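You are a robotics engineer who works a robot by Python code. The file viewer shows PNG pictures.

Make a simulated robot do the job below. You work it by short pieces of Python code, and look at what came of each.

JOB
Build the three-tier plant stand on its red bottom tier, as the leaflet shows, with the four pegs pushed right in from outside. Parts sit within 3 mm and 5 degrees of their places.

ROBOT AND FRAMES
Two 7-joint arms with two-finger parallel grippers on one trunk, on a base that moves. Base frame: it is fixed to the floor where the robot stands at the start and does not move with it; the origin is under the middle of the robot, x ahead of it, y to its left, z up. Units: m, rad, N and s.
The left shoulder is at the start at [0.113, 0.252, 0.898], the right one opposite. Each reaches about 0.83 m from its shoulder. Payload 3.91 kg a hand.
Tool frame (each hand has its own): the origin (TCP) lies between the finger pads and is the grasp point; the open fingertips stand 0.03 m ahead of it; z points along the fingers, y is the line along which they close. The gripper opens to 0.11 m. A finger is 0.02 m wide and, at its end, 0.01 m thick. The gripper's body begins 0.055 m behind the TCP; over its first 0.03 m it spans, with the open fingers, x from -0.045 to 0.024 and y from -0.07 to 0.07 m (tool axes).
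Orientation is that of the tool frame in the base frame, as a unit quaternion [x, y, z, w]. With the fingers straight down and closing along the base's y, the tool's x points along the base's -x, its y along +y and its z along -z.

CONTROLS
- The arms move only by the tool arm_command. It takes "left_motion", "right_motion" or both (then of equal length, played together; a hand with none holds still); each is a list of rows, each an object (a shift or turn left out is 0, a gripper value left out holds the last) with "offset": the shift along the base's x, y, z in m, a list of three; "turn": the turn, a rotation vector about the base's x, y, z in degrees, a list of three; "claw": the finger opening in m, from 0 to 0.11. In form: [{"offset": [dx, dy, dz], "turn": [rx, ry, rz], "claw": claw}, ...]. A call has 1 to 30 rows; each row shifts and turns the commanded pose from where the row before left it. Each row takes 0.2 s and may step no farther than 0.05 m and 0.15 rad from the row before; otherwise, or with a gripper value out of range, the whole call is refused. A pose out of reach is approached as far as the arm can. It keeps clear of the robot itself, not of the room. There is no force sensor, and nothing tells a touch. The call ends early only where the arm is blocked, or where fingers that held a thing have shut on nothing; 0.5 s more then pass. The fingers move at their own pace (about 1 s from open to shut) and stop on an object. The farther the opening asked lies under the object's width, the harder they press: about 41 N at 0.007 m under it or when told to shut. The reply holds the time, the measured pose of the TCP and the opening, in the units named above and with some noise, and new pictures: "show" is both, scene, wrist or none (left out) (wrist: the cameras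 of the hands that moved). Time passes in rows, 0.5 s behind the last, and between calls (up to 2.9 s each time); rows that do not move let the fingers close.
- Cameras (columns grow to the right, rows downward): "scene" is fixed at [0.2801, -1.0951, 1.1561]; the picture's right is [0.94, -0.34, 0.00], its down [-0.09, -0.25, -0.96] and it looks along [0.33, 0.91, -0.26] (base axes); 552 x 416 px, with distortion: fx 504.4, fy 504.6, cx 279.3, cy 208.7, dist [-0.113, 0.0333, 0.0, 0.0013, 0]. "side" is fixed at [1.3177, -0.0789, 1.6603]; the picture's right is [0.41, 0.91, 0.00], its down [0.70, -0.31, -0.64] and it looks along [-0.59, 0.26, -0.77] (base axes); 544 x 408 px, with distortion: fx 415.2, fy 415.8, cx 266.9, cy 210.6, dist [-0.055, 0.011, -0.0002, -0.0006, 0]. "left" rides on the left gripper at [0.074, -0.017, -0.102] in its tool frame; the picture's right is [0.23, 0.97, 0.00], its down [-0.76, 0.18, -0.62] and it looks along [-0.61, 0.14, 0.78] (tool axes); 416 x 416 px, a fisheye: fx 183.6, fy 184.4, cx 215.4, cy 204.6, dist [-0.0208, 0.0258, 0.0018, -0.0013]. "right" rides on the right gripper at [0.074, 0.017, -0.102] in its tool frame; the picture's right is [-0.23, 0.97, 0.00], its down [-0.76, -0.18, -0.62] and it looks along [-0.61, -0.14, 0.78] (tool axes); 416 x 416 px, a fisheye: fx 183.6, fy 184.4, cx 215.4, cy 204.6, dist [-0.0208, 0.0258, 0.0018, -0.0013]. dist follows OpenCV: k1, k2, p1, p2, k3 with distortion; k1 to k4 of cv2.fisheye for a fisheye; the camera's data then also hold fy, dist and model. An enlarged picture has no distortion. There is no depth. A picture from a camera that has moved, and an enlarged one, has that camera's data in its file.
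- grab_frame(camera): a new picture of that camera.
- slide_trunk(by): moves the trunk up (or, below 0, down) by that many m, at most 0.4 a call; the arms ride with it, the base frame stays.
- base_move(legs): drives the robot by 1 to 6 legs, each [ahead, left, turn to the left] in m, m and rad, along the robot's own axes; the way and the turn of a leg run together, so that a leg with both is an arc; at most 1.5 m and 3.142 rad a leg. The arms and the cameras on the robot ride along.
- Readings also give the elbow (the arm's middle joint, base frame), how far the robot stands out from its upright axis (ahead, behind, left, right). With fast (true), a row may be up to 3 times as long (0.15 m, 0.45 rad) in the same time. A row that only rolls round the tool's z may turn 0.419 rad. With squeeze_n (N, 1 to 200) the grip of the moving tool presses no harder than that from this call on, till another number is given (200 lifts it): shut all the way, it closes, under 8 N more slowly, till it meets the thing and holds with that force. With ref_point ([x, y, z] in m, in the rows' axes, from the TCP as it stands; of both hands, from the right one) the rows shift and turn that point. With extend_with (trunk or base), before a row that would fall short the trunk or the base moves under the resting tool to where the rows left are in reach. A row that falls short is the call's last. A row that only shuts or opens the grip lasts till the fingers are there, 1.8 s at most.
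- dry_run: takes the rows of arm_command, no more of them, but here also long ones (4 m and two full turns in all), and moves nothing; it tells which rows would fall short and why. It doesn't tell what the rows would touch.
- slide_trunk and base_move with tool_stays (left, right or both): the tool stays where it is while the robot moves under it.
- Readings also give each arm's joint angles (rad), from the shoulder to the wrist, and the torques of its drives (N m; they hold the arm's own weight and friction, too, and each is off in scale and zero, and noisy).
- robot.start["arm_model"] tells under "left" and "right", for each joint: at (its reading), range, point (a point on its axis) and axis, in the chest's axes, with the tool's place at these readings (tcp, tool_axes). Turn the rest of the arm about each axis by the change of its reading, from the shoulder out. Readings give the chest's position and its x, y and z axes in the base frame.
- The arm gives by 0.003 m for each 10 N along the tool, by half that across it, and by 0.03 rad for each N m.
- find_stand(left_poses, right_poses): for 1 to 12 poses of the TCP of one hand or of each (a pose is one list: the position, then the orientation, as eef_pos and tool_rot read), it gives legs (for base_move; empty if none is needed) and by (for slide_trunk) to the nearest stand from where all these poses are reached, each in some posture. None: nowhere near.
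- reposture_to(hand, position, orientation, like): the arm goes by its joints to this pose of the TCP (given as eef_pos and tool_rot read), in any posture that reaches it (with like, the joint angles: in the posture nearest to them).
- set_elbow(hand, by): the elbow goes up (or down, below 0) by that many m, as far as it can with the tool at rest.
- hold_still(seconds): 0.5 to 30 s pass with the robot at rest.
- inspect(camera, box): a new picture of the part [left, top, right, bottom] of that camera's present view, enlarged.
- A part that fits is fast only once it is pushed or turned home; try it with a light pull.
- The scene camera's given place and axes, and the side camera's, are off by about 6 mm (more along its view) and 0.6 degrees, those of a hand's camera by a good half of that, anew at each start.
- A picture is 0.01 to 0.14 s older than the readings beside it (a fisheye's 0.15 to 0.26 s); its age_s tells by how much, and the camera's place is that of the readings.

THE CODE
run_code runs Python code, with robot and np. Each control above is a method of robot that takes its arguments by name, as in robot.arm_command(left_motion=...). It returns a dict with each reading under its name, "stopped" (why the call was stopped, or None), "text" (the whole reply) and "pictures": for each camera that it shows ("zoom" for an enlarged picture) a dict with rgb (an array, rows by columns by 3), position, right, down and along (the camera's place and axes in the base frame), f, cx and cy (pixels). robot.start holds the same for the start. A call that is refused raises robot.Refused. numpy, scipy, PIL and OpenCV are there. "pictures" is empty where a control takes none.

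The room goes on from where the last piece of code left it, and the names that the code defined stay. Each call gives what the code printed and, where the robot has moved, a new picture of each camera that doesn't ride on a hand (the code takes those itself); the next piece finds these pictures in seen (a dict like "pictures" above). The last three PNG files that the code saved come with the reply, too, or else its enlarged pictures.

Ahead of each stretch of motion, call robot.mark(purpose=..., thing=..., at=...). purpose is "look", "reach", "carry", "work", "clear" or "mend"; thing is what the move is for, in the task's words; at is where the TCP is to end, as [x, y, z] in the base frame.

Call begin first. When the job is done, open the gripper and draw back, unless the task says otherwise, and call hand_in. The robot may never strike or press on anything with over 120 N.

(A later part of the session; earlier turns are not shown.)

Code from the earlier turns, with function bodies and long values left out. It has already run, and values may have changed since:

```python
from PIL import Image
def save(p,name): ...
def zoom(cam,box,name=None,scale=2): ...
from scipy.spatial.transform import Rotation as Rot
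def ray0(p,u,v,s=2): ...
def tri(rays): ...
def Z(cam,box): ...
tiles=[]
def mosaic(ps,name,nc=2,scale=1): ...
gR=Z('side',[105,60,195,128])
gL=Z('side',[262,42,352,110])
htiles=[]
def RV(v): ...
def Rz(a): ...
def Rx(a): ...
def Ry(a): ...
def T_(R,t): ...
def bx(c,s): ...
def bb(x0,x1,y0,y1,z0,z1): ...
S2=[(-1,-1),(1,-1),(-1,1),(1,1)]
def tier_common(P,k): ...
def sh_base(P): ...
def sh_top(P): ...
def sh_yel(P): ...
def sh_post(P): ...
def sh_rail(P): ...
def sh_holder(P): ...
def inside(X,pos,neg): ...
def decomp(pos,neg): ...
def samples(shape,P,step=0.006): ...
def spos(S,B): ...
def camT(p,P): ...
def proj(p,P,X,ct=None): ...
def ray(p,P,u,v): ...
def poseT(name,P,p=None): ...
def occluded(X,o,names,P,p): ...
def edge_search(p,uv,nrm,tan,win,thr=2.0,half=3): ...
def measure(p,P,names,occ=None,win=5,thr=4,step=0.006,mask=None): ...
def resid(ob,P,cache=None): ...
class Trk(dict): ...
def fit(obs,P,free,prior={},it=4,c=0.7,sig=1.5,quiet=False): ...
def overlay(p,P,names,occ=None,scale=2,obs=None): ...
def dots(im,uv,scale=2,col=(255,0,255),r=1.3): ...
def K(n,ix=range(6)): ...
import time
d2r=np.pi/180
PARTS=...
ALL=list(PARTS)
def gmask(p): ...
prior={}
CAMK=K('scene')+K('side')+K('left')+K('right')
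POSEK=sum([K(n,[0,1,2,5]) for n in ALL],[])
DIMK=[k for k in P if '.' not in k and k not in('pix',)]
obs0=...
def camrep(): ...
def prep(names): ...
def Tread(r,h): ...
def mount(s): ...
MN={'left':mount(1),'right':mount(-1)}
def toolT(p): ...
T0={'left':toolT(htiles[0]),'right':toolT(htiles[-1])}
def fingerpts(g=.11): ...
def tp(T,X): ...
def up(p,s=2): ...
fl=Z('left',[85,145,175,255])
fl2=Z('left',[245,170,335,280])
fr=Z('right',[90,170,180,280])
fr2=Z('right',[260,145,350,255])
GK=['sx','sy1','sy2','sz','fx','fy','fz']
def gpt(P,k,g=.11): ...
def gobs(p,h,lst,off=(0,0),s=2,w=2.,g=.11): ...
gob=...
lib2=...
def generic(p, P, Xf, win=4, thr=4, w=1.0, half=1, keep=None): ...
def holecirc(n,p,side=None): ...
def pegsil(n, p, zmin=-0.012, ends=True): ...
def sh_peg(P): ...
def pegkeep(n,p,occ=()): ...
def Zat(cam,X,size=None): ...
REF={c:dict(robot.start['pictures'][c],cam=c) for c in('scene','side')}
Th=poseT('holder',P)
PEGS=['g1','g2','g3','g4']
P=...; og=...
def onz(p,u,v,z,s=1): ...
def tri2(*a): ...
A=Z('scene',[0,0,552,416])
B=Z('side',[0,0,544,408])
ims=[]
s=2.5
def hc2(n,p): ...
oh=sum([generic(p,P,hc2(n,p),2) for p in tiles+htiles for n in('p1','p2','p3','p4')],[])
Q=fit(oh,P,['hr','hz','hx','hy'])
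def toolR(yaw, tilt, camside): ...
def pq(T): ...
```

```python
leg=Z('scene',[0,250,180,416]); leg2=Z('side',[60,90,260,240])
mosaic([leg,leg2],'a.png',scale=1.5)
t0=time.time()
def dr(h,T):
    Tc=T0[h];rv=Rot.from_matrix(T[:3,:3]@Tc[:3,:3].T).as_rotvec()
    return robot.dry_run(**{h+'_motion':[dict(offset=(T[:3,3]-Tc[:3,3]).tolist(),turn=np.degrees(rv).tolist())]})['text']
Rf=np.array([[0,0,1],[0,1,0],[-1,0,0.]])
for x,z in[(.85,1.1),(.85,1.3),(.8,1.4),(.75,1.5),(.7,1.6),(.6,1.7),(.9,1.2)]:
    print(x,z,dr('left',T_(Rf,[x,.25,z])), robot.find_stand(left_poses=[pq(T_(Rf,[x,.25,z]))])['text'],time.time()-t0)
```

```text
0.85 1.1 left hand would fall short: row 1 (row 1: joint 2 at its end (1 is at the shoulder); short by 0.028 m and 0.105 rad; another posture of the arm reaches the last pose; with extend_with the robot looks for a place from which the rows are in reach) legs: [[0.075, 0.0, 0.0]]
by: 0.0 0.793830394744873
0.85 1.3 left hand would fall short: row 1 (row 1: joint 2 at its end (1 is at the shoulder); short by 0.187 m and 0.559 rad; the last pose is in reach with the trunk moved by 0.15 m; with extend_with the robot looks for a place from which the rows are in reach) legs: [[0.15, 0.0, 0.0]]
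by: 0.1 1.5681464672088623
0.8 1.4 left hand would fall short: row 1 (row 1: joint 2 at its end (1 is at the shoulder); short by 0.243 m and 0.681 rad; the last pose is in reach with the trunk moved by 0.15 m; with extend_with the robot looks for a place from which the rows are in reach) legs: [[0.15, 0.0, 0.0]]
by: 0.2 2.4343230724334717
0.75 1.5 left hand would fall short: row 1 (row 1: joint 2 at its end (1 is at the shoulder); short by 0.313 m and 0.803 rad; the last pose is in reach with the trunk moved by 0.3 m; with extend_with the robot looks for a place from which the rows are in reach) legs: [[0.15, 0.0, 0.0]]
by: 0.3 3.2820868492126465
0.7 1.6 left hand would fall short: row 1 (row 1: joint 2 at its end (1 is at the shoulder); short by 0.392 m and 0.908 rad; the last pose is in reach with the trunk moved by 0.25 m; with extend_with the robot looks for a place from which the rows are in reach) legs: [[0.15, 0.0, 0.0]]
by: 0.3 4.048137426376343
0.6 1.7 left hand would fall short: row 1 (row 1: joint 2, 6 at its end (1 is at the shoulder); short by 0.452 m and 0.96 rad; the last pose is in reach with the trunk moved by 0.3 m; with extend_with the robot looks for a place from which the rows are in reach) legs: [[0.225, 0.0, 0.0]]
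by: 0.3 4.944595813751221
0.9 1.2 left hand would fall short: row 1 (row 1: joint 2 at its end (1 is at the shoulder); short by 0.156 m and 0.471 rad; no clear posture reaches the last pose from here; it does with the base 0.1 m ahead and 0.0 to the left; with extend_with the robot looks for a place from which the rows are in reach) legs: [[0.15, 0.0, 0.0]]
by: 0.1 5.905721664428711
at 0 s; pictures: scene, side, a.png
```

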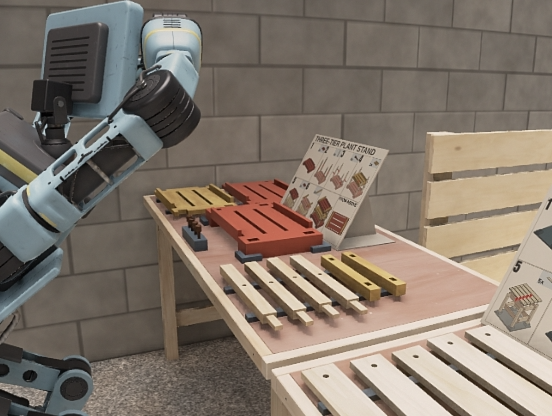

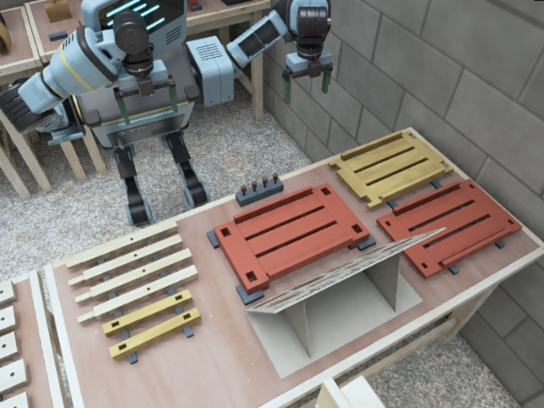

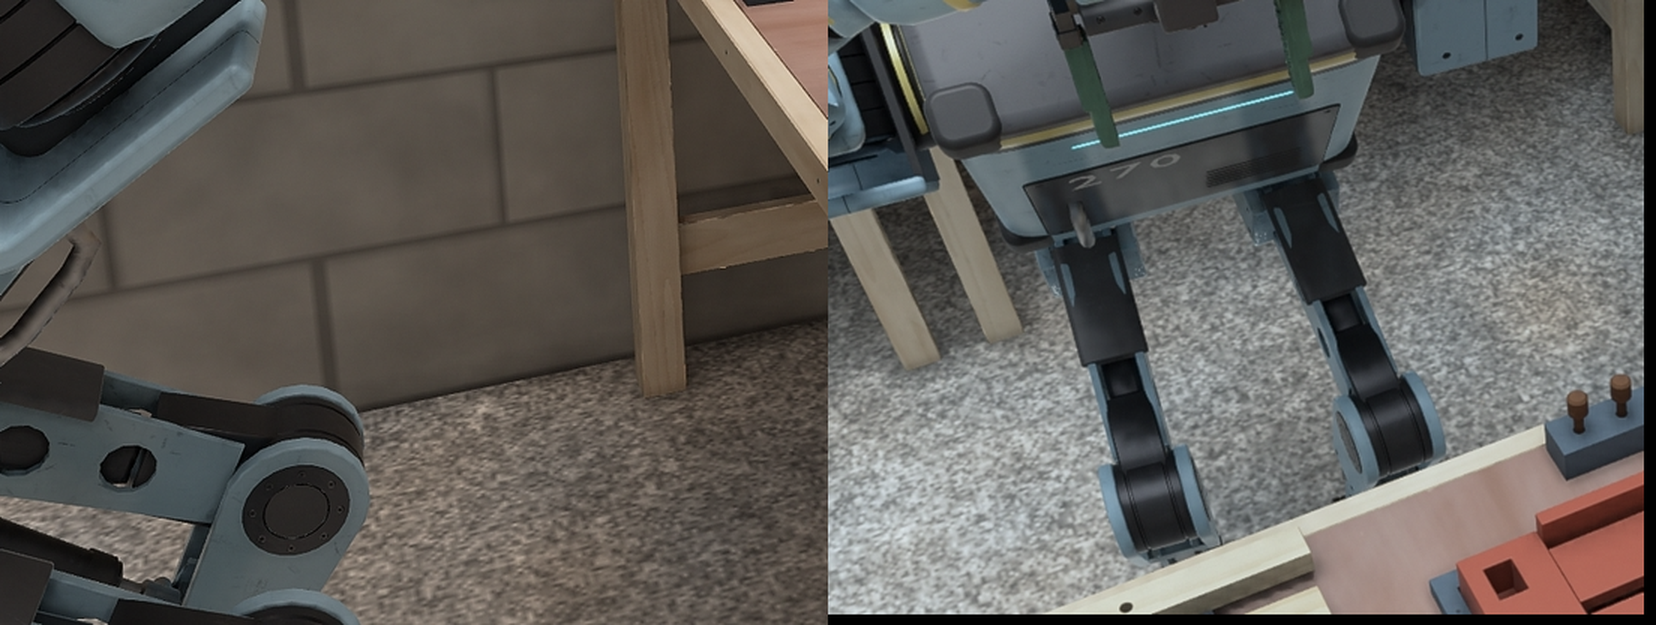

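```python
lib3=r'''
AM=robot.start['arm_model']
def rod(a,t):
    Kk=np.array([[0,-a[2],a[1]],[a[2],0,-a[0]],[-a[1],a[0],0]]);return np.eye(3)+np.sin(t)*Kk+(1-np.cos(t))*Kk@Kk
_AM={h:(np.array(m['point']),np.array(m['axis'])/np.linalg.norm(m['axis'],axis=1)[:,None],np.array(m['at']),np.array(m['range']),np.array(m['tcp']),np.array(m['tool_axes']).T) for h,m in AM.items()}
def fk(h,q,C):
    pt,ax,at,rg,tcp,ta=_AM[h];R=C[:3,:3];t=C[:3,3];ps=[];as_=[]
    for i in range(7):
        ps.append(R@pt[i]+t);as_.append(R@ax[i]);Ri=rod(ax[i],q[i]-at[i]);t=t+R@(pt[i]-Ri@pt[i]);R=R@Ri
    return T_(R@ta,R@tcp+t),np.array(ps),np.array(as_)
def rvec(R): return Rot.from_matrix(R).as_rotvec()
def ik(h,T,q,C,n=40,null=0.):
    rg=_AM[h][3];q=np.array(q,float)
    for _ in range(n):
        F,ps,ax=fk(h,q,C);e=np.r_[T[:3,3]-F[:3,3],.3*rvec(T[:3,:3]@F[:3,:3].T)]
        if np.linalg.norm(e)<2e-4 and (null==0 or _>2): break
        J=np.r_[np.cross(ax,F[:3,3]-ps).T,.3*ax.T];Ji=J.T@np.linalg.inv(J@J.T+1e-4*np.eye(6));dq=Ji@e
        if null and _<3:
            g=np.exp(-(q-rg[:,0])/.25)-np.exp(-(rg[:,1]-q)/.25);dq+=null*(np.eye(7)-Ji@J)@g
        q=np.clip(q+dq*min(1,.4/abs(dq).max()),rg[:,0],rg[:,1])
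    return q,np.linalg.norm(e)
def marg(h,q): rg=_AM[h][3];return np.minimum(q-rg[:,0],rg[:,1]-q)
def iks(h,T,C,N=30,seed=0):
    rs=np.random.RandomState(seed);rg=_AM[h][3];out=[]
    for i in range(N):
        q,e=ik(h,T,rs.uniform(rg[:,0],rg[:,1])*.8,C)
        if e<1e-3: out.append(q)
    return sorted(out,key=lambda q:-marg(h,q).min())
def chest(r): return T_(np.array(r['chest axes']).T,r['chest position'])
'''
exec(lib3)
TS=poseT('base',P);TS0=TS.copy();TS0[2,3]=0;YAW=np.degrees(np.arctan2(TS[1,0],TS[0,0]))
def W(x,y,z): return tp(TS0,[x,y,z])
for n in ALL: print(n,tp(np.linalg.inv(TS0),poseT(n,P)[:3,3]))
def Cguess(xs,ys,up_):
    return TS0@T_(Ry(.72*(1-up_/.353)),[xs-.02,ys,.912+up_])
keys={'right':{'p1':T_(toolR(YAW,35,1),W(-.19,-.435,.733)),'p4':T_(toolR(YAW,35,1),W(-.016,-.44,.733)),
 'FL':T_(toolR(YAW,55,-1),W(.08,.152,.875)),'NL':T_(toolR(YAW,55,-1),W(-.08,.152,.875)),'NR':T_(toolR(YAW,55,-1),W(-.08,-.178,.875)),
 'peg':T_(toolR(YAW,0,-1),W(-.195,-.03,.78)),'pegN':T_(toolR(YAW,90,1),W(-.08,-.24,.844)),'pegF':T_(toolR(YAW,90,1),W(.08,-.25,.844)),
 'rail':T_(toolR(YAW,0,1),W(.105,-.43,.745)),'railL':T_(toolR(YAW+90,0,1),W(0,.165,1.07))},
'left':{'top':T_(toolR(YAW,0,-1),W(.18,.43,.742)),'yel':T_(toolR(YAW,0,-1),W(-.09,.43,.742)),'hi':T_(toolR(YAW,0,-1),W(0,0,1.08)),'lo':T_(toolR(YAW,0,-1),W(0,0,.88)),'pegF':T_(toolR(YAW,-90,-1),W(.08,.25,.844))}}
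for up_,xs,ys in[(.2,-.35,-.02)]:
    C=Cguess(xs,ys,up_)
    for h in keys:
        for k,T in keys[h].items():
            s_=iks(h,T,C,24)
            print(h,k,[(np.round(q,2),round(marg(h,q).min(),2),np.round(tp(np.linalg.inv(TS0),fk(h,q,C)[1][3]),2)) for q in s_[:1]])
```

```text
base [0.    0.    0.744]
yel [-0.09    0.4305  0.7258]
top [0.1802 0.4304 0.7259]
holder [-0.1951  0.0001  0.7285]
r1 [ 0.045  -0.4301  0.7361]
r2 [ 0.1051 -0.4302  0.7361]
p1 [-0.1901 -0.2744  0.7202]
p2 [-0.1321 -0.2804  0.7202]
p3 [-0.0741 -0.2745  0.7202]
p4 [-0.0161 -0.2805  0.7203]
right p1 [(array([-0.5 ,  0.8 ,  0.56,  2.05,  1.55, -1.49,  1.52]), np.float64(0.46), array([-0.49, -0.52,  0.93]))]
right p4 [(array([ 0.63,  1.31, -0.74,  1.62, -1.2 ,  1.12, -1.61]), np.float64(0.88), array([-0.3 , -0.59,  1.01]))]
right FL [(array([ 1.23,  0.04, -1.04,  1.43,  1.28, -1.01, -0.55]), np.float64(0.44), array([-0.08, -0.26,  0.91]))]
right NL [(array([ 1.09,  0.14, -1.23,  1.99,  0.89, -1.04, -0.03]), np.float64(0.53), array([-0.11, -0.29,  0.87]))]
right NR [(array([ 0.34,  0.72, -0.15,  2.35,  1.56, -1.4 , -0.78]), np.float64(0.17), array([-0.31, -0.49,  0.85]))]
right peg [(array([ 1.1 ,  0.21, -1.52,  2.3 , -2.26,  1.96, -2.79]), np.float64(0.05), array([-0.12, -0.31,  0.87]))]
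right pegN [(array([ 0.72,  1.3 , -1.11,  1.95, -0.15,  0.95, -2.2 ]), np.float64(0.56), array([-0.29, -0.59,  1.  ]))]
right pegF [(array([ 1.15,  0.97, -1.27,  1.38, -0.18,  1.18, -1.99]), np.float64(0.83), array([-0.19, -0.53,  0.97]))]
right rail [(array([ 1.3 ,  1.  , -1.24,  1.49,  1.28, -1.38,  2.03]), np.float64(0.63), array([-0.18, -0.54,  1.  ]))]
right railL [(array([ 2.21, -0.34, -1.45,  1.07, -1.31,  1.72, -1.69]), np.float64(0.06), array([-0.06, -0.13,  1.21]))]
left top [(array([ 1.46,  0.8 , -1.35,  0.98,  1.38, -1.34,  1.74]), np.float64(0.67), array([-0.12,  0.45,  1.01]))]
left yel [(array([ 0.76,  1.55, -1.03,  2.1 ,  1.23, -1.09,  2.2 ]), np.float64(0.41), array([-0.32,  0.56,  1.08]))]
left hi [(array([ 2.35,  0.3 , -1.6 ,  1.77, -1.11,  1.59, -0.1 ]), np.float64(0.42), array([-0.06,  0.3 ,  1.25]))]
left lo [(array([ 1.9 ,  0.31, -1.7 ,  1.9 , -1.59,  1.44,  0.02]), np.float64(0.56), array([-0.02,  0.31,  1.11]))]
left pegF [(array([ 1.13,  1.  , -1.24,  1.3 , -0.19,  1.29, -1.99]), np.float64(0.71), array([-0.19,  0.5 ,  0.97]))]
at 0 s; pictures: none, as the robot has not moved
```

```python
robot.mark(purpose='reach',thing='posts',at=[0.432,-0.003,1.056])
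r=robot.slide_trunk(by=0.22,tool_stays='both'); print(r['text']); LAST=r
```

```text
time_s: 3.8
left_eef_pos: [0.4457, 0.4258, 0.9992]
left_tool_rot: [0.0, 1.0, 0.001, -0.001]
left_finger_gap: 0.1101
left_joint angles: [0.024, 2.037, 0.414, 1.899, 1.936, -1.351, 0.49]
left_joint torques: [10.86, 10.76, 7.74, -1.79, 0.13, -0.15, 0.12]
left_elbow: [0.166, 0.5459, 1.247]
right_eef_pos: [0.4324, -0.0028, 1.0556]
right_tool_rot: [0.001, 1.0, -0.001, 0.0]
right_finger_gap: 0.1099
right_joint angles: [2.396, 0.251, -1.557, 1.735, -1.241, 1.613, -1.649]
right_joint torques: [13.63, 2.29, 7.48, -2.92, 0.18, 0.03, 0.05]
right_elbow: [0.3799, -0.3054, 1.224]
trunk travel left (down, up): [-0.381, 0.133]
robot x, y, heading: [0.0002, -0.0031, 0.004]
stands out: [0.495, 0.298, 0.622, 0.358]
chest position: [0.0506, -0.0008, 1.1271]
chest axes: [[0.879, 0.0, -0.4768], [0.0, 1.0, 0.0], [0.4768, 0.0, 0.879]]
at 4 s; pictures: scene, side
```

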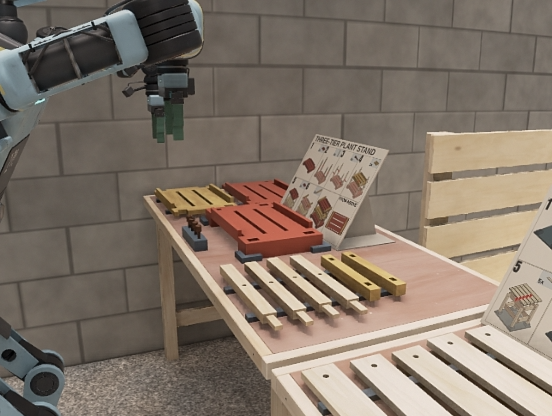

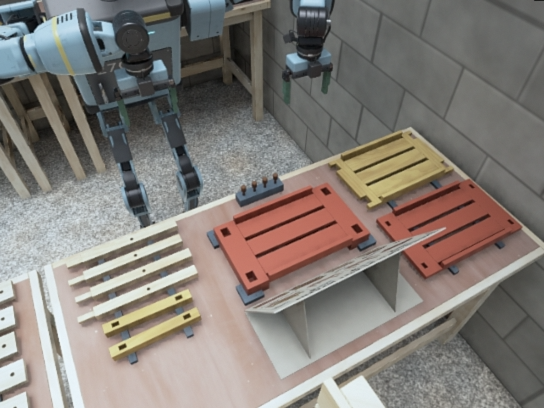

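```python
def HT(h):
    p=dict(robot.grab_frame(camera=h)['pictures'][h],cam=h); return toolT(p),p
TT={h:HT(h)[0] for h in('left','right')};print(TT)
for h in TT: print(fk(h,r[h+'_joint angles'],chest(r))[0])
a=Z('scene',[125,62,225,150]);a['T']=TT
b=Z('scene',[90,0,260,150]);b['T']=TT
im=dots(up(a),proj(a,P,tp(TT['right'],fingerpts())))
dots(im,proj(a,P,tp(TT['right'],[[.074,.017,-.102],[-.045,0,-.055]])),col=(0,255,0),r=4)
mosaic([im,up(b)],'a.png',nc=1)
```

```text
{'left': array([[-1.    , -0.0026, -0.0034,  0.4443],
       [-0.0026,  1.    ,  0.0001,  0.4259],
       [ 0.0034,  0.0001, -1.    ,  0.9991],
       [ 0.    ,  0.    ,  0.    ,  1.    ]]), 'right': array([[-1.    ,  0.001 , -0.0035,  0.4316],
       [ 0.001 ,  1.    , -0.0004, -0.0035],
       [ 0.0035, -0.0005, -1.    ,  1.0544],
       [ 0.    ,  0.    ,  0.    ,  1.    ]])}
[[-1.      0.     -0.0031  0.4447]
 [-0.      1.      0.0006  0.4257]
 [ 0.0031  0.0006 -1.      1.0004]
 [ 0.      0.      0.      1.    ]]
[[-1.     -0.0005 -0.0005  0.4323]
 [-0.0004  1.     -0.0014 -0.0033]
 [ 0.0005 -0.0013 -1.      1.0566]
 [ 0.      0.      0.      1.    ]]
at 4 s; pictures: a.png
```

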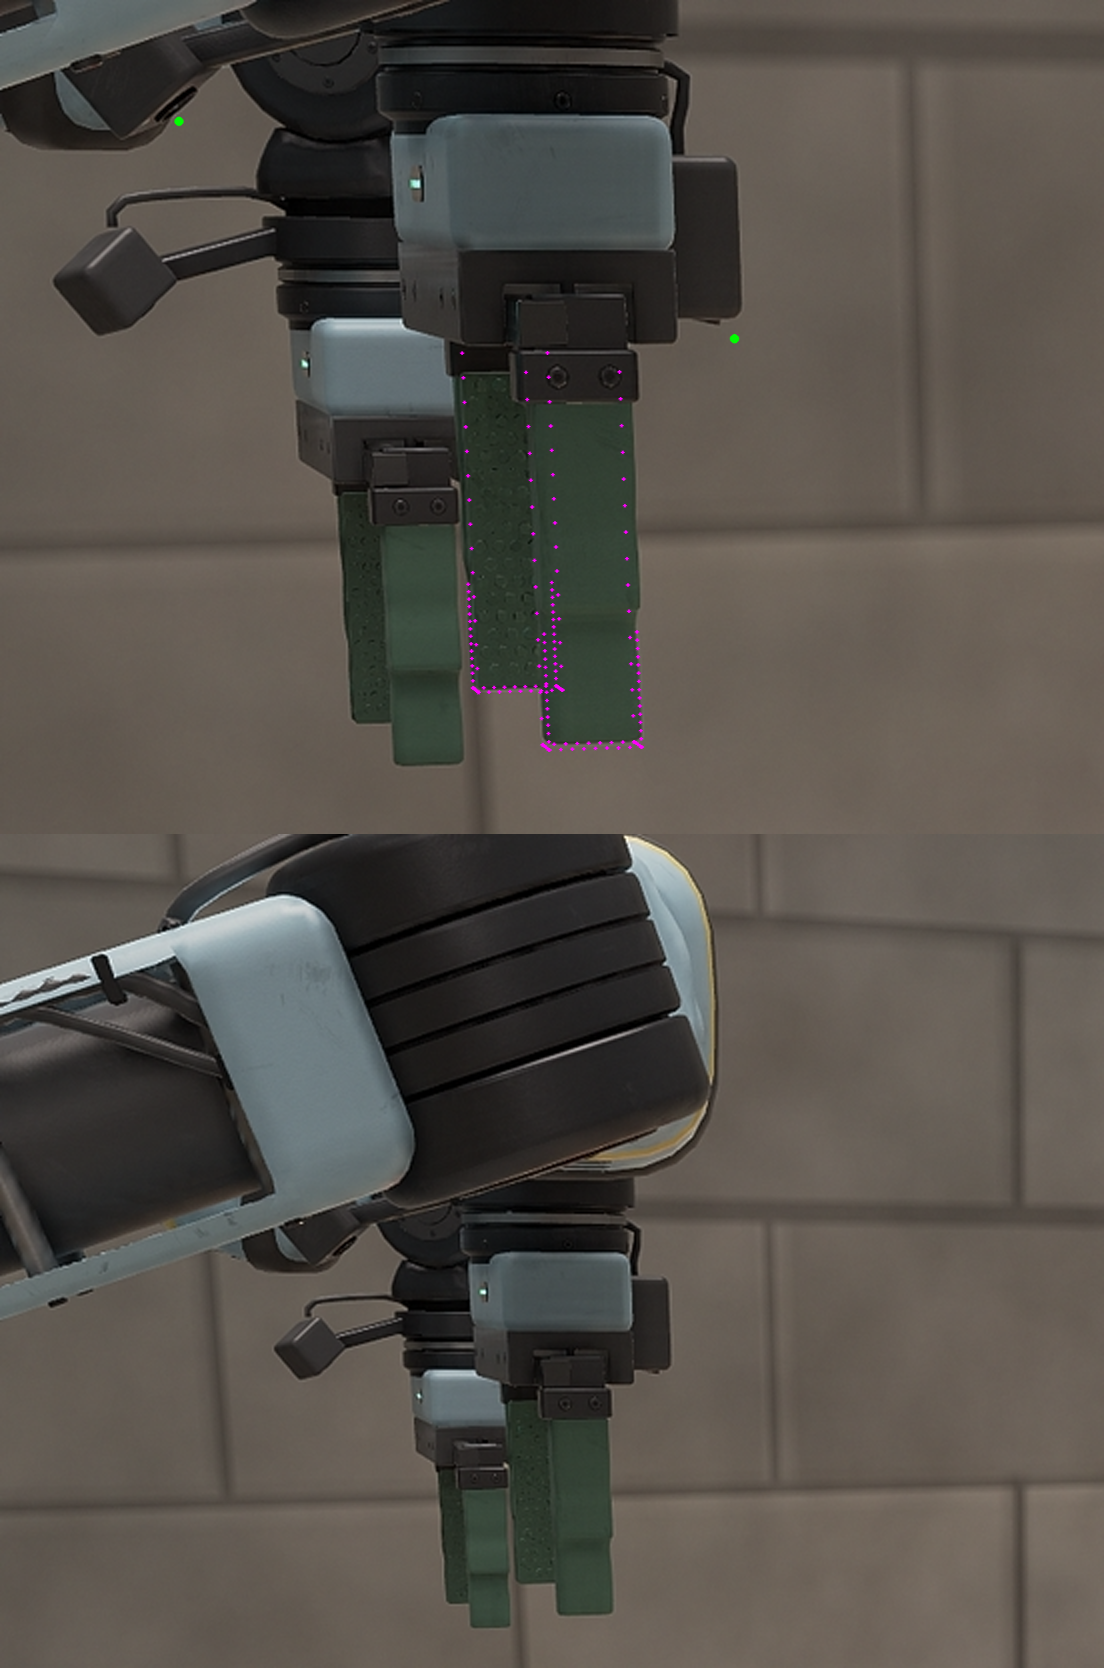

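```python
gS=a
robot.mark(purpose='reach',thing='posts',at=[0.70,0.205,1.055])
r=robot.base_move(legs=[[0.27,0.205,0.0]]); print(r['text']); LAST=r
TT={h:HT(h)[0] for h in('left','right')};print(TT)
mosaic([up(HT('left')[1]),up(HT('right')[1])],'a.png')
```

```text
time_s: 6.6
left_eef_pos: [0.7253, 0.6328, 1.0011]
left_tool_rot: [0.003, 1.0, 0.0, 0.0]
left_finger_gap: 0.1101
left_joint angles: [0.028, 2.037, 0.415, 1.899, 1.937, -1.353, 0.49]
left_joint torques: [10.41, 10.8, 7.69, -1.96, 0.07, -0.06, 0.07]
left_elbow: [0.4433, 0.7506, 1.2479]
right_eef_pos: [0.7072, 0.2033, 1.0568]
right_tool_rot: [0.003, 1.0, 0.0, 0.0]
right_finger_gap: 0.1099
right_joint angles: [2.398, 0.251, -1.555, 1.735, -1.239, 1.614, -1.649]
right_joint torques: [13.54, 1.77, 7.18, -3.37, 0.1, -0.01, -0.01]
right_elbow: [0.651, -0.0981, 1.2239]
trunk travel left (down, up): [-0.381, 0.133]
robot x, y, heading: [0.2746, 0.2121, -0.003]
stands out: [0.495, 0.297, 0.623, 0.358]
chest position: [0.3277, 0.209, 1.1261]
chest axes: [[0.8788, -0.0064, -0.4772], [0.0071, 1.0, -0.0003], [0.4772, -0.0032, 0.8788]]
{'left': array([[-1.    ,  0.0037, -0.0002,  0.7233],
       [ 0.0037,  1.    , -0.0004,  0.6319],
       [ 0.0002, -0.0004, -1.    ,  0.9993],
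       [ 0.    ,  0.    ,  0.    ,  1.    ]]), 'right': array([[-1.    ,  0.0074,  0.0008,  0.7078],
       [ 0.0073,  1.    , -0.0027,  0.2032],
       [-0.0008, -0.0026, -1.    ,  1.0562],
       [ 0.    ,  0.    ,  0.    ,  1.    ]])}
at 7 s; pictures: scene, side, a.png
```

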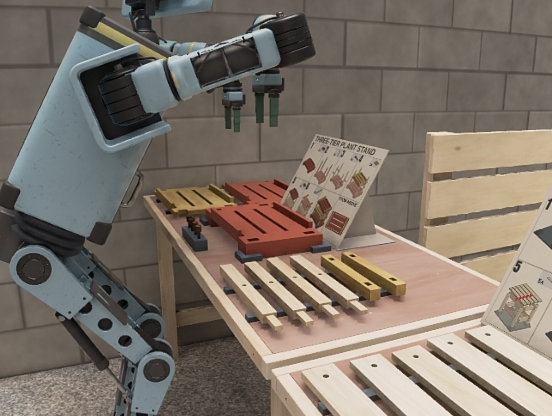

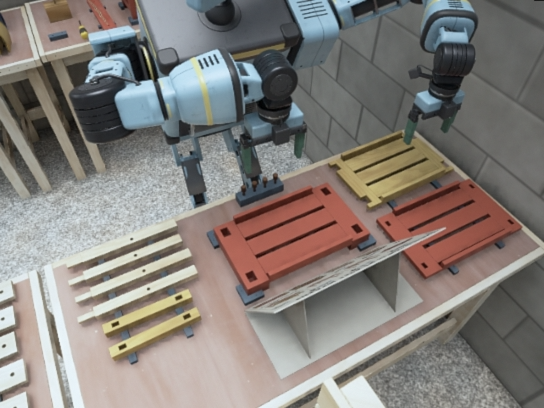

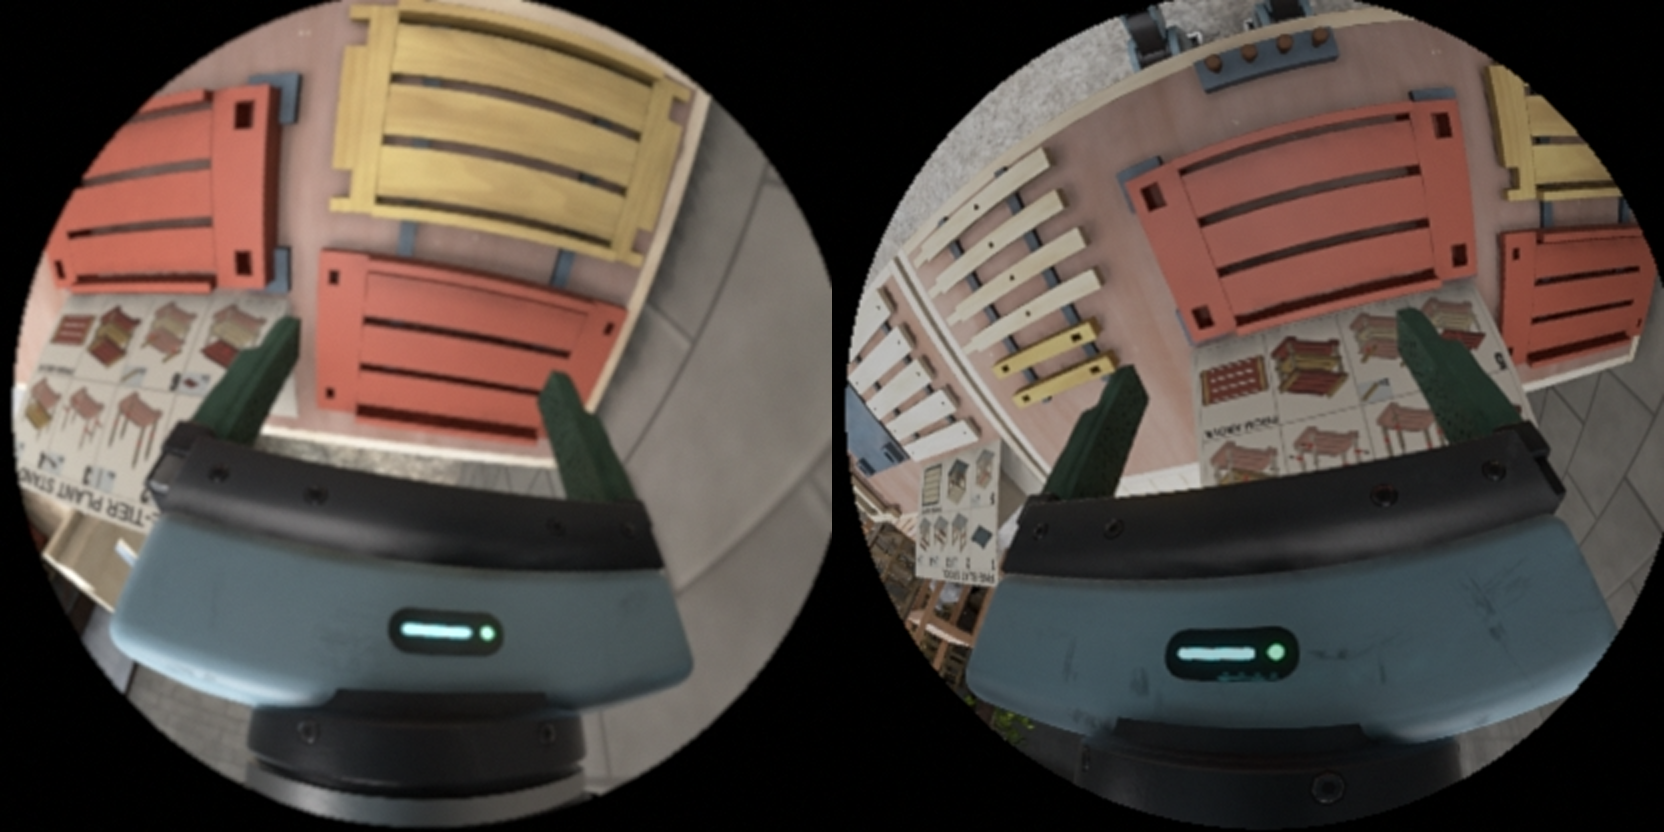

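```python
VID=[0]
def hview(h,targets,size=70):
    T,f=HT(h);VID[0]+=1;vid='v%d'%VID[0];out=[]
    for X in targets:
        c=proj(f,P,np.array(X,float))
        if np.hypot(c[0]-208,c[1]-208)>205: continue
        c=np.clip(c,size/2,416-size/2)
        p=Z(h,[c[0]-size/2,c[1]-size/2,c[0]+size/2,c[1]+size/2]);p['vid']=vid;p['T']={h:T};p['mask']=gmask(p);out.append(p)
    f['vid']=vid;f['T']={h:T}
    return out,f,vid
vR,fR,idR=hview('right',[W(a*.08,b*.165,.744) for a,b in S2]+[W(0,0,.744),W(-.1,-.3,.72),W(.07,-.35,.73),W(-.195,0,.73),W(.1,.28,.72)])
vL,fL,idL=hview('left',[W(a*.08,.165,.744) for a in(-1,1)]+[W(x,y,.72) for x in(-.17,-.01,.1,.26) for y in(.27,.59)]+[W(.18,.43,.72),W(-.09,.43,.72)])
for vs,vid in((vR,idR),(vL,idL)):
    for win in(14,10,6,3):
        ob=sum([measure(p,P,ALL,win=win) for p in vs],[]);P=fit(ob,P,K(vid),it=2)
    print(vid,np.array([P[k] for k in K(vid)])*1000,np.array([fit.sd[k] for k in K(vid)])*1000)
mosaic([overlay(p,P,ALL,scale=1.3) for p in vR[:4]+vL[:2]],'a.png',nc=3)
lf=Z('right',[175,140,335,250]);lf2=Z('left',[10,140,150,260])
mosaic([up(lf)[::-1,::-1],up(lf2)[::-1,::-1]],'b.png')
a=Z('scene',[210,70,302,139]);b=Z('side',[228,108,318,176]);c=Z('side',[385,85,475,153])
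mosaic([dots(dots(up(p,1.5),proj(p,P,tp(TT['right'],fingerpts())),1.5),proj(p,P,tp(TT['left'],fingerpts())),1.5) for p in(a,b,c)],'c.png')
```

```text
n 3152 med 0.26 inl 0.75
n 3274 med 0.241 inl 0.78
n 3389 med 0.226 inl 0.81
n 3409 med 0.205 inl 0.89
v1 [-1.9691 -0.973  -0.8282 -0.6727  2.5512  3.0319] [0.1353 0.2214 0.1251 0.5366 0.2025 0.1315]
n 3132 med 0.346 inl 0.76
n 3278 med 0.306 inl 0.82
n 3372 med 0.286 inl 0.86
n 3391 med 0.271 inl 0.9
v2 [ 0.0661 -0.3792 -1.8387  1.0148 -0.0864  2.6319] [0.1305 0.1509 0.0797 0.3813 0.2232 0.1873]
at 7 s; pictures: a.png, b.png, c.png
```

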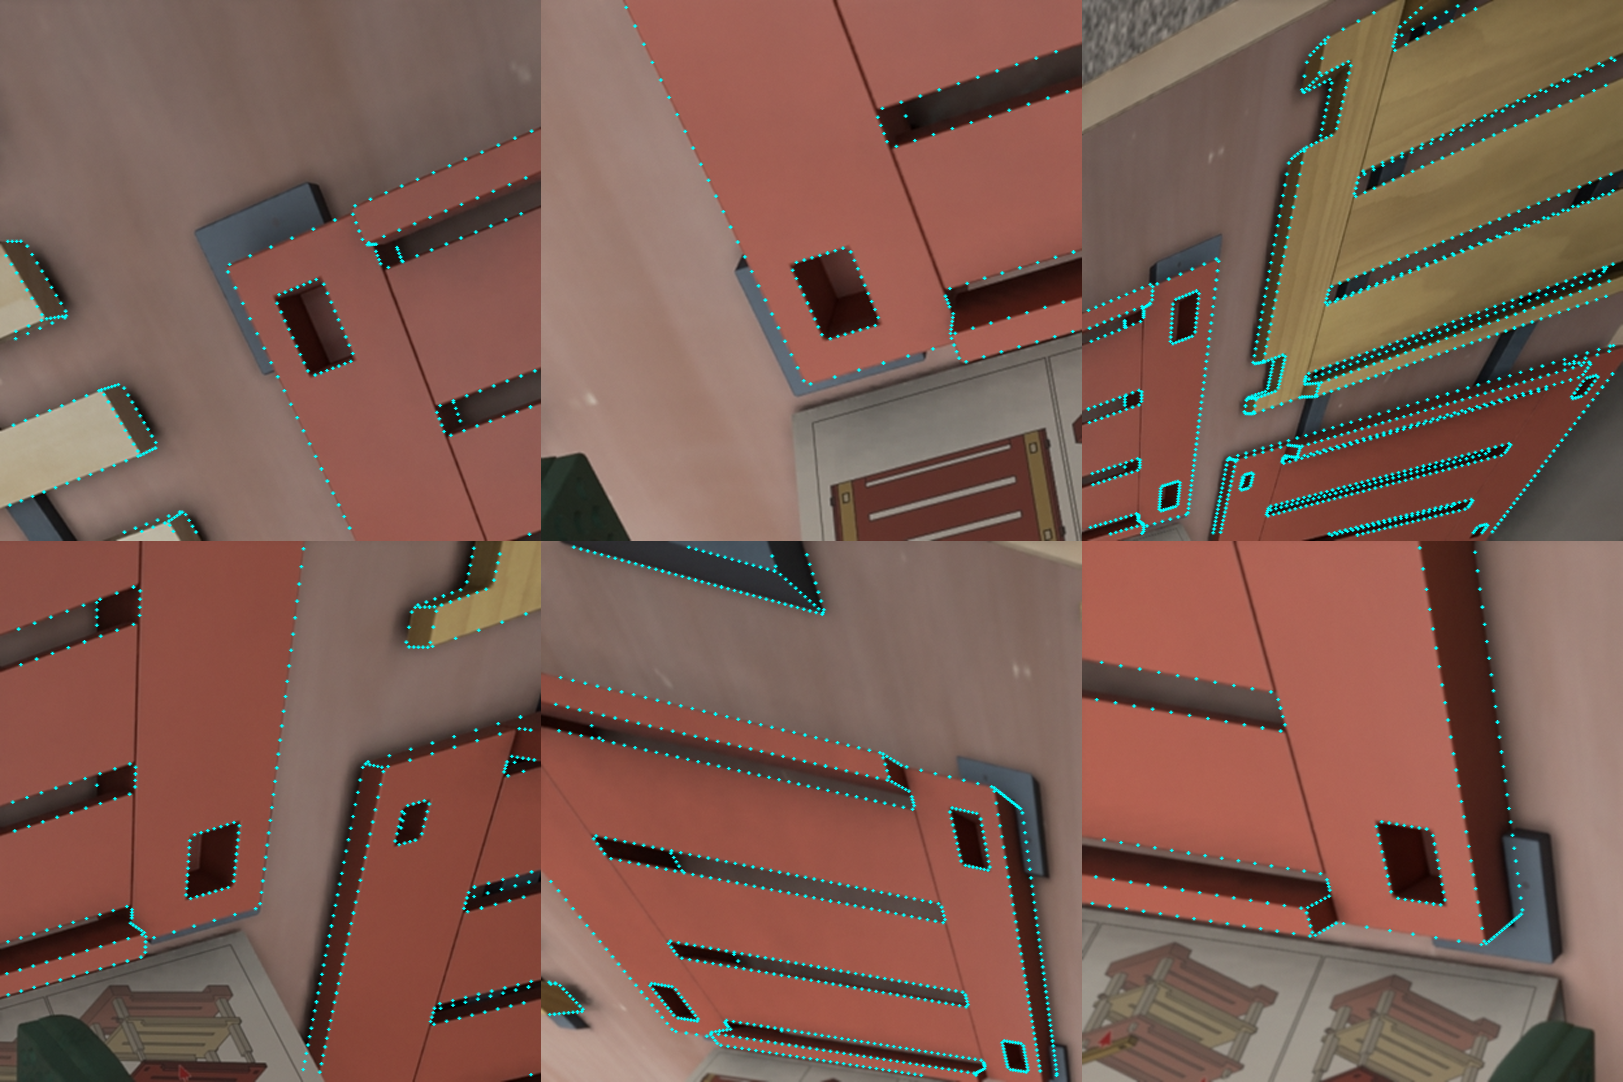

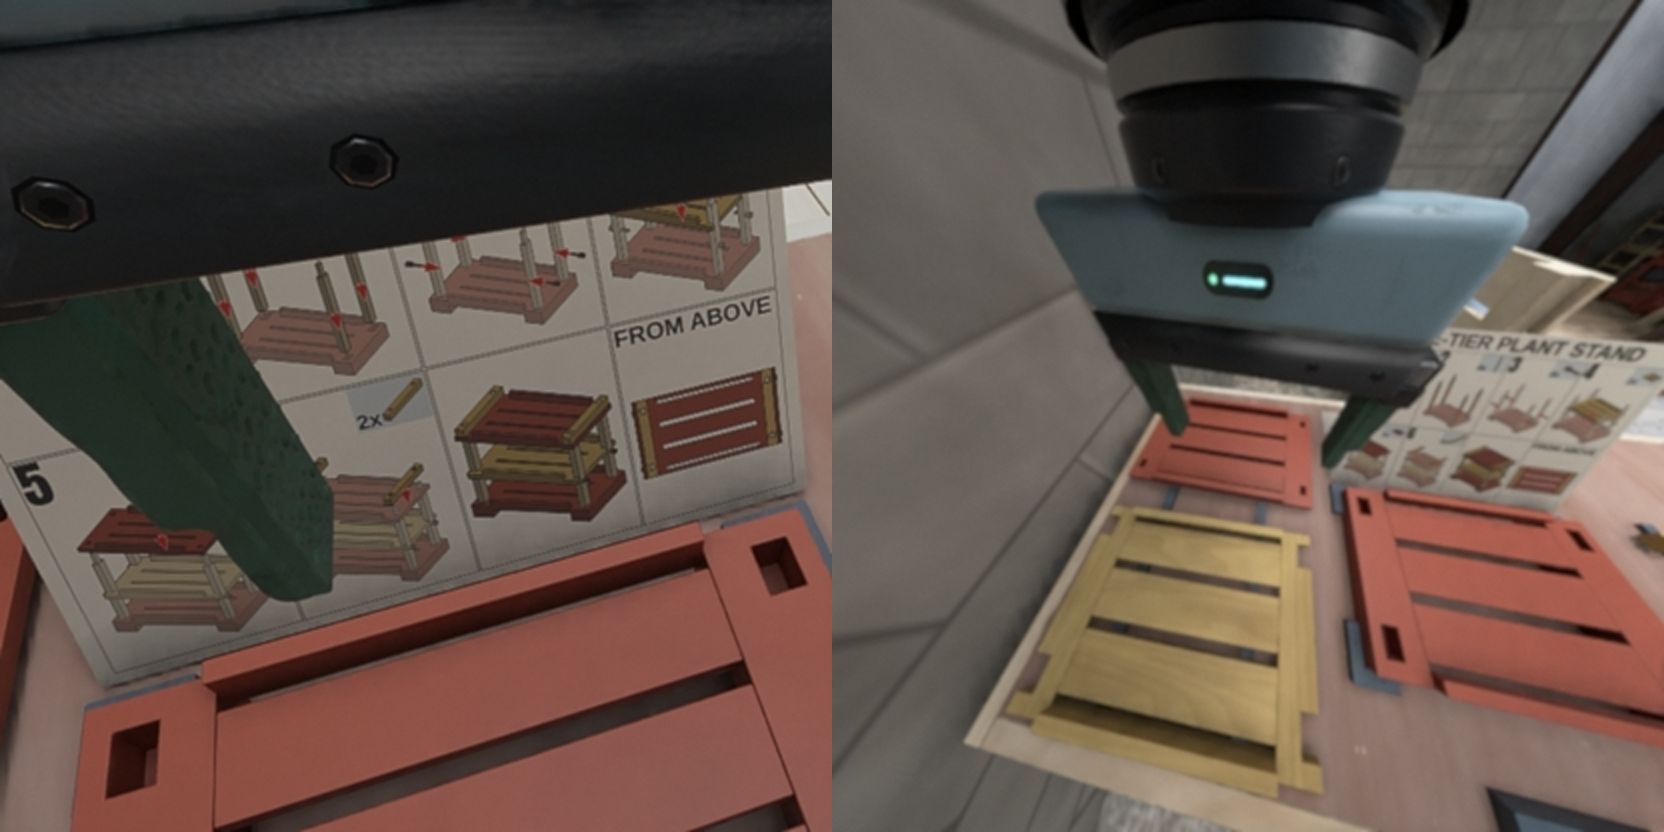

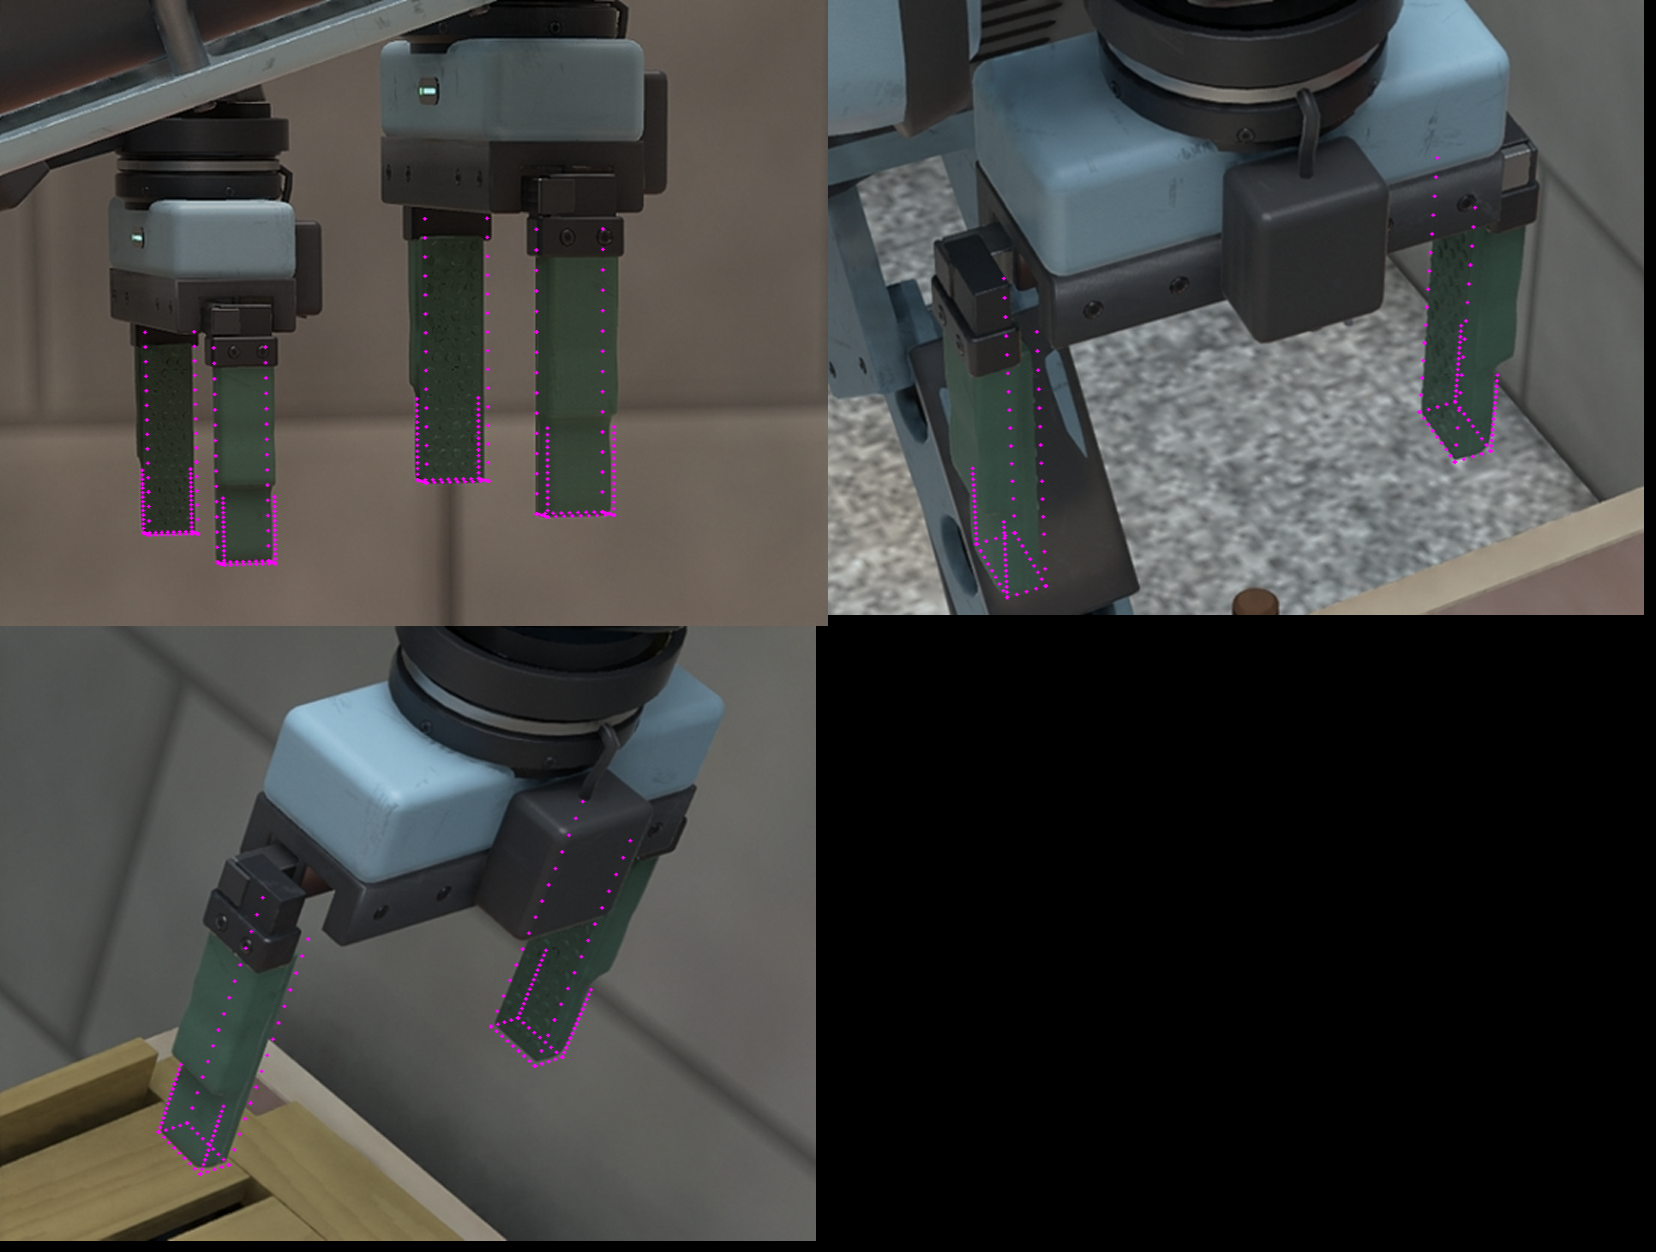

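```python
def toolP(f,P):
    camT(f,P) if '_R' not in f else None
    d=np.array([P.get(f"{f['vid']}.{i}",0) for i in range(6)]);R=f['_R']
    return T_(R@RV(d[3:]),f['position']+R@d[:3])@MNI[f['cam']]
MNI={h:np.linalg.inv(MN[h]) for h in MN}
def gobs(p,f,lst,off=(0,0),s=2,w=2.,g=.11):
    uv=(np.array([l[1] for l in lst])-off+.5)/s-.5
    ws=np.array([w if l[0][0]=='s' else w/2 for l in lst])[:,None]
    def fn(P): return ((proj(p,P,tp(toolP(f,P),[gpt(P,l[0],g) for l in lst]))-uv)*ws).ravel()
    return dict(fn=fn,p=p)
for p in htiles+[fl,fl2,fr,fr2]: p['vid']='v0'+p['cam']
gob=[gobs(fl,fl,[(('s',1,-2),(306,672)),(('s',1,-1),(673,722)),(('f',1,-1),(623,165)),(('f',-1,-1),(624,291))]),
gobs(fl2,fl,[(('s',1,1),(1111,639)),(('s',1,2),(1396,679)),(('f',1,1),(1083,124)),(('f',-1,1),(1027,231))],(832,0)),
gobs(fr,fr,[(('s',1,-2),(203,1521)),(('s',1,-1),(514,1479)),(('f',1,-1),(602,941)),(('f',-1,-1),(657,1049))],(0,832)),
gobs(fr2,fr,[(('s',1,1),(980,1554)),(('s',1,2),(1403,1495)),(('f',1,1),(1024,972)),(('f',-1,1),(1022,1102))],(832,832)),
gobs(gR,fr,[(('s',-1,-2),(260,405)),(('s',-1,-1),(369,380)),(('s',-1,1),(626,319)),(('s',-1,2),(731,294)),(('f',-1,-1),(320,772)),(('f',-1,1),(836,641))]),
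gobs(gL,fl,[(('s',-1,-2),(419,1224)),(('s',-1,-1),(503,1203)),(('s',-1,2),(783,1132)),(('f',-1,1),(746,1449)),(('f',1,1),(709,1409))],(0,2*gR['rgb'].shape[0])),
gobs(b,fR,[(('s',-1,-2),(1093,308)),(('s',-1,-1),(1179,284)),(('s',-1,2),(1467,202))],(828,0),1.5),
gobs(c,fL,[(('s',-1,-2),(381,912)),(('s',-1,-1),(444,893)),(('s',-1,2),(656,830))],(0,626),1.5),
gobs(a,fR,[(('s',1,-2),(480,177)),(('s',1,-1),(459,176)),(('s',1,1),(409,173)),(('s',1,2),(389,171))],(0,0),1.5),
gobs(a,fL,[(('s',1,-2),(166,300)),(('s',1,-1),(155,299)),(('s',1,1),(126,297)),(('s',1,2),(115,296))],(0,0),1.5)]
def vprior(vid):
    for i in range(3): prior[f'{vid}.{i}']=(0,.0008);prior[f'{vid}.{i+3}']=(0,.002)
VK=[]
for v in('v0left','v0right',idR,idL): vprior(v);VK+=K(v)
obs1=sum([measure(p,P,ALL,win=2) for p in vR+vL],[])
P=fit(obs0+obs1+gob,P,CAMK+POSEK+DIMK+GK+VK+['pix'],prior,it=3,c=5)
P=fit(obs0+obs1+gob,P,CAMK+POSEK+DIMK+GK+VK+['pix'],prior,it=2,c=1.2)
camrep();prep(ALL);print({k:P[k] for k in GK+['pix']})
for v in('v0left','v0right',idR,idL): print(v,np.array([P[k] for k in K(v)])*1000)
for o in gob: print(np.round(o['fn'](P),1))
print({k:round(float(P[k])*1000,1) for k in DIMK})
TS=poseT('base',P);TS0=TS.copy();TS0[2,3]=0;YAW=np.degrees(np.arctan2(TS[1,0],TS[0,0]));TSI=np.linalg.inv(TS0)
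o,d=ray(tiles[8],P,(1082+.5)/1.3-.5-544,(279+.5)/1.3-.5)
print('mortise floor',tri([(o,d),(W(.08-.0147,-.165+.0107,0),np.array([0,0,1.]))]),TS[2,3])
og=sum([generic(p,P,pegsil(n,p),4,keep=pegkeep(n,p,PEGS)) for p in tiles+htiles for n in PEGS],[])
P=fit(og,P,sum([K(n,[0,1,2]) for n in PEGS],[]));prep(PEGS)
```

```text
n 25308 med 0.169 inl 0.96
n 25308 med 0.162 inl 0.96
scene [-0.0524  6.3617  7.242  11.2061 -0.9141 -5.5782] [1.4455 0.7059 0.7659 0.1322 0.958  0.312 ]
side [-4.1288 -0.3545 -2.3292  4.156   0.8173  0.2433] [0.9717 0.5986 0.7125 0.2405 0.6751 0.7647]
left [ 3.0296 -3.1214 -7.3879 -4.3559 -7.2346 -1.0637] [0.1235 0.369  0.4681 1.1902 1.2193 0.9973]
right [-1.096  -0.4352  1.204   4.3447  2.9212 -1.6435] [0.1174 0.3649 0.4629 1.1957 1.125  0.9493]
base [0.7049 0.265  0.7441] 3.78 [0.4186 0.4397 0.6992 0.     0.     0.9984]
yel [0.5867 0.6884 0.7259] 4.79 [0.5683 0.4363 0.702  0.     0.     1.0024]
top [0.8562 0.7061 0.726 ] 2.78 [0.5877 0.5282 0.7028 0.     0.     1.0044]
holder [0.5101 0.2522 0.7286] 3.76 [0.4214 0.4214 0.7032 0.     0.     1.2297]
r1 [ 0.7781 -0.161   0.7361] 92.8 [0.621  0.5088 0.7012 0.     0.     1.0933]
r2 [ 0.838  -0.1571  0.7361] 94.79 [0.6218 0.5363 0.7021 0.     0.     1.11  ]
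p1 [ 0.5332 -0.0213  0.7203] 3.77 [0.5252 0.4428 0.7018 0.     0.     1.0278]
p2 [ 0.5916 -0.0234  0.7204] 3.78 [0.526  0.4438 0.7014 0.     0.     1.0299]
p3 [ 0.649  -0.0136  0.7204] 3.79 [0.5202 0.4512 0.7012 0.     0.     1.0271]
p4 [ 0.7073 -0.0158  0.7204] 3.8 [0.5232 0.4659 0.7014 0.     0.     1.0273]
{'sx': np.float64(0.023718394185925886), 'sy1': np.float64(0.025173896770433437), 'sy2': np.float64(0.04594730340744221), 'sz': np.float64(-0.06458063215819183), 'fx': np.float64(0.009657303383221509), 'fy': np.float64(0.0008144740940415301), 'fz': np.float64(0.029899285268136556), 'pix': np.float64(-0.3334388928713391)}
v0left [ 0.1246  0.2195  0.8033 -1.6545 -0.5621 -1.6999]
v0right [ 1.054   0.1127  0.2447  0.6139 -0.7554 -1.9439]
v1 [-1.2459 -0.2046 -0.0479  1.3881  2.0203  0.8638]
v2 [ 0.1475  0.0971 -1.0274 -0.0295 -0.9844  0.9839]
[-0.1 -0.5  0.4  1.6  0.1 -0.   0.1 -0.5]
[ 0.1 -0.1 -0.3  0.2 -2.7  0.3 -2.1 -0.8]
[ 0.1  0.6  0.4 -0.7  0.1  0.2  1.8  1.3]
[ 0.5 -0.2 -0.   0.1 -0.8  0.7 -0.7  2.3]
[-0.7  1.3 -1.1  0.8 -0.2  1.1 -0.9  1.5 -1.5  1.4  2.7 -0.2]
[ 0.5  0.6  0.4  0.4  1.1  0.4  0.4  0.1 -0.4 -0.9]
[-5.9  0.2 -5.3 -0.7 -6.  -0.8]
[-1.3 -2.5 -1.2 -2.7 -2.9 -4.1]
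[-0.8 -0.  -1.6 -0.8 -1.6 -1.6 -1.1 -0.8]
[ 3.3  6.5  0.5  4.4 -1.5 -1.  -3.  -2.9]
{'W': 219.9, 'lipw': 11.8, 'liph': 18.0, 's1': 25.9, 's2': 38.1, 's3': 89.9, 'bLi': 256.2, 'bL': 379.9, 'bT': 45.6, 'tT': 15.5, 'yT': 15.5, 'px': 80.1, 'py': 165.0, 'mx': 29.6, 'my': 21.5, 'mD': 30.0, 'tLi': 256.2, 'tL': 367.7, 'tpx': 80.0, 'tpy': 165.0, 'thx': 17.5, 'thy': 11.4, 'yLi': 256.2, 'yL': 349.8, 'n1': 65.0, 'n2': 95.0, 'ny': 154.3, 'pL': 269.6, 'pw': 28.3, 'pt': 20.5, 'tl': 41.8, 'tw': 15.8, 'tt': 9.1, 'rH': 25.5, 'rL': 219.8, 'rW': 25.8, 'rpx': 80.0, 'rhx': 17.4, 'rhy': 11.3, 'hH': 30.4, 'hW': 36.5, 'hL': 150.5, 'bev': 0.9}
mortise floor (array([0.7802, 0.1153, 0.7069]), [0.05, 0.05]) 0.7440679656075619
n 1140 med 0.134 inl 0.97
g1 [0.5137 0.1984 0.748 ] 0.0 [0.0609 0.1026 0.0958 0.     0.     0.    ]
g2 [0.5114 0.2343 0.7481] 0.0 [0.0787 0.0882 0.123  0.     0.     0.    ]
g3 [0.509  0.2702 0.7481] 0.0 [0.0707 0.0748 0.1149 0.     0.     0.    ]
g4 [0.5066 0.3062 0.7481] 0.0 [0.0705 0.0793 0.1214 0.     0.     0.    ]
at 7 s; pictures: none, as the robot has not moved
```

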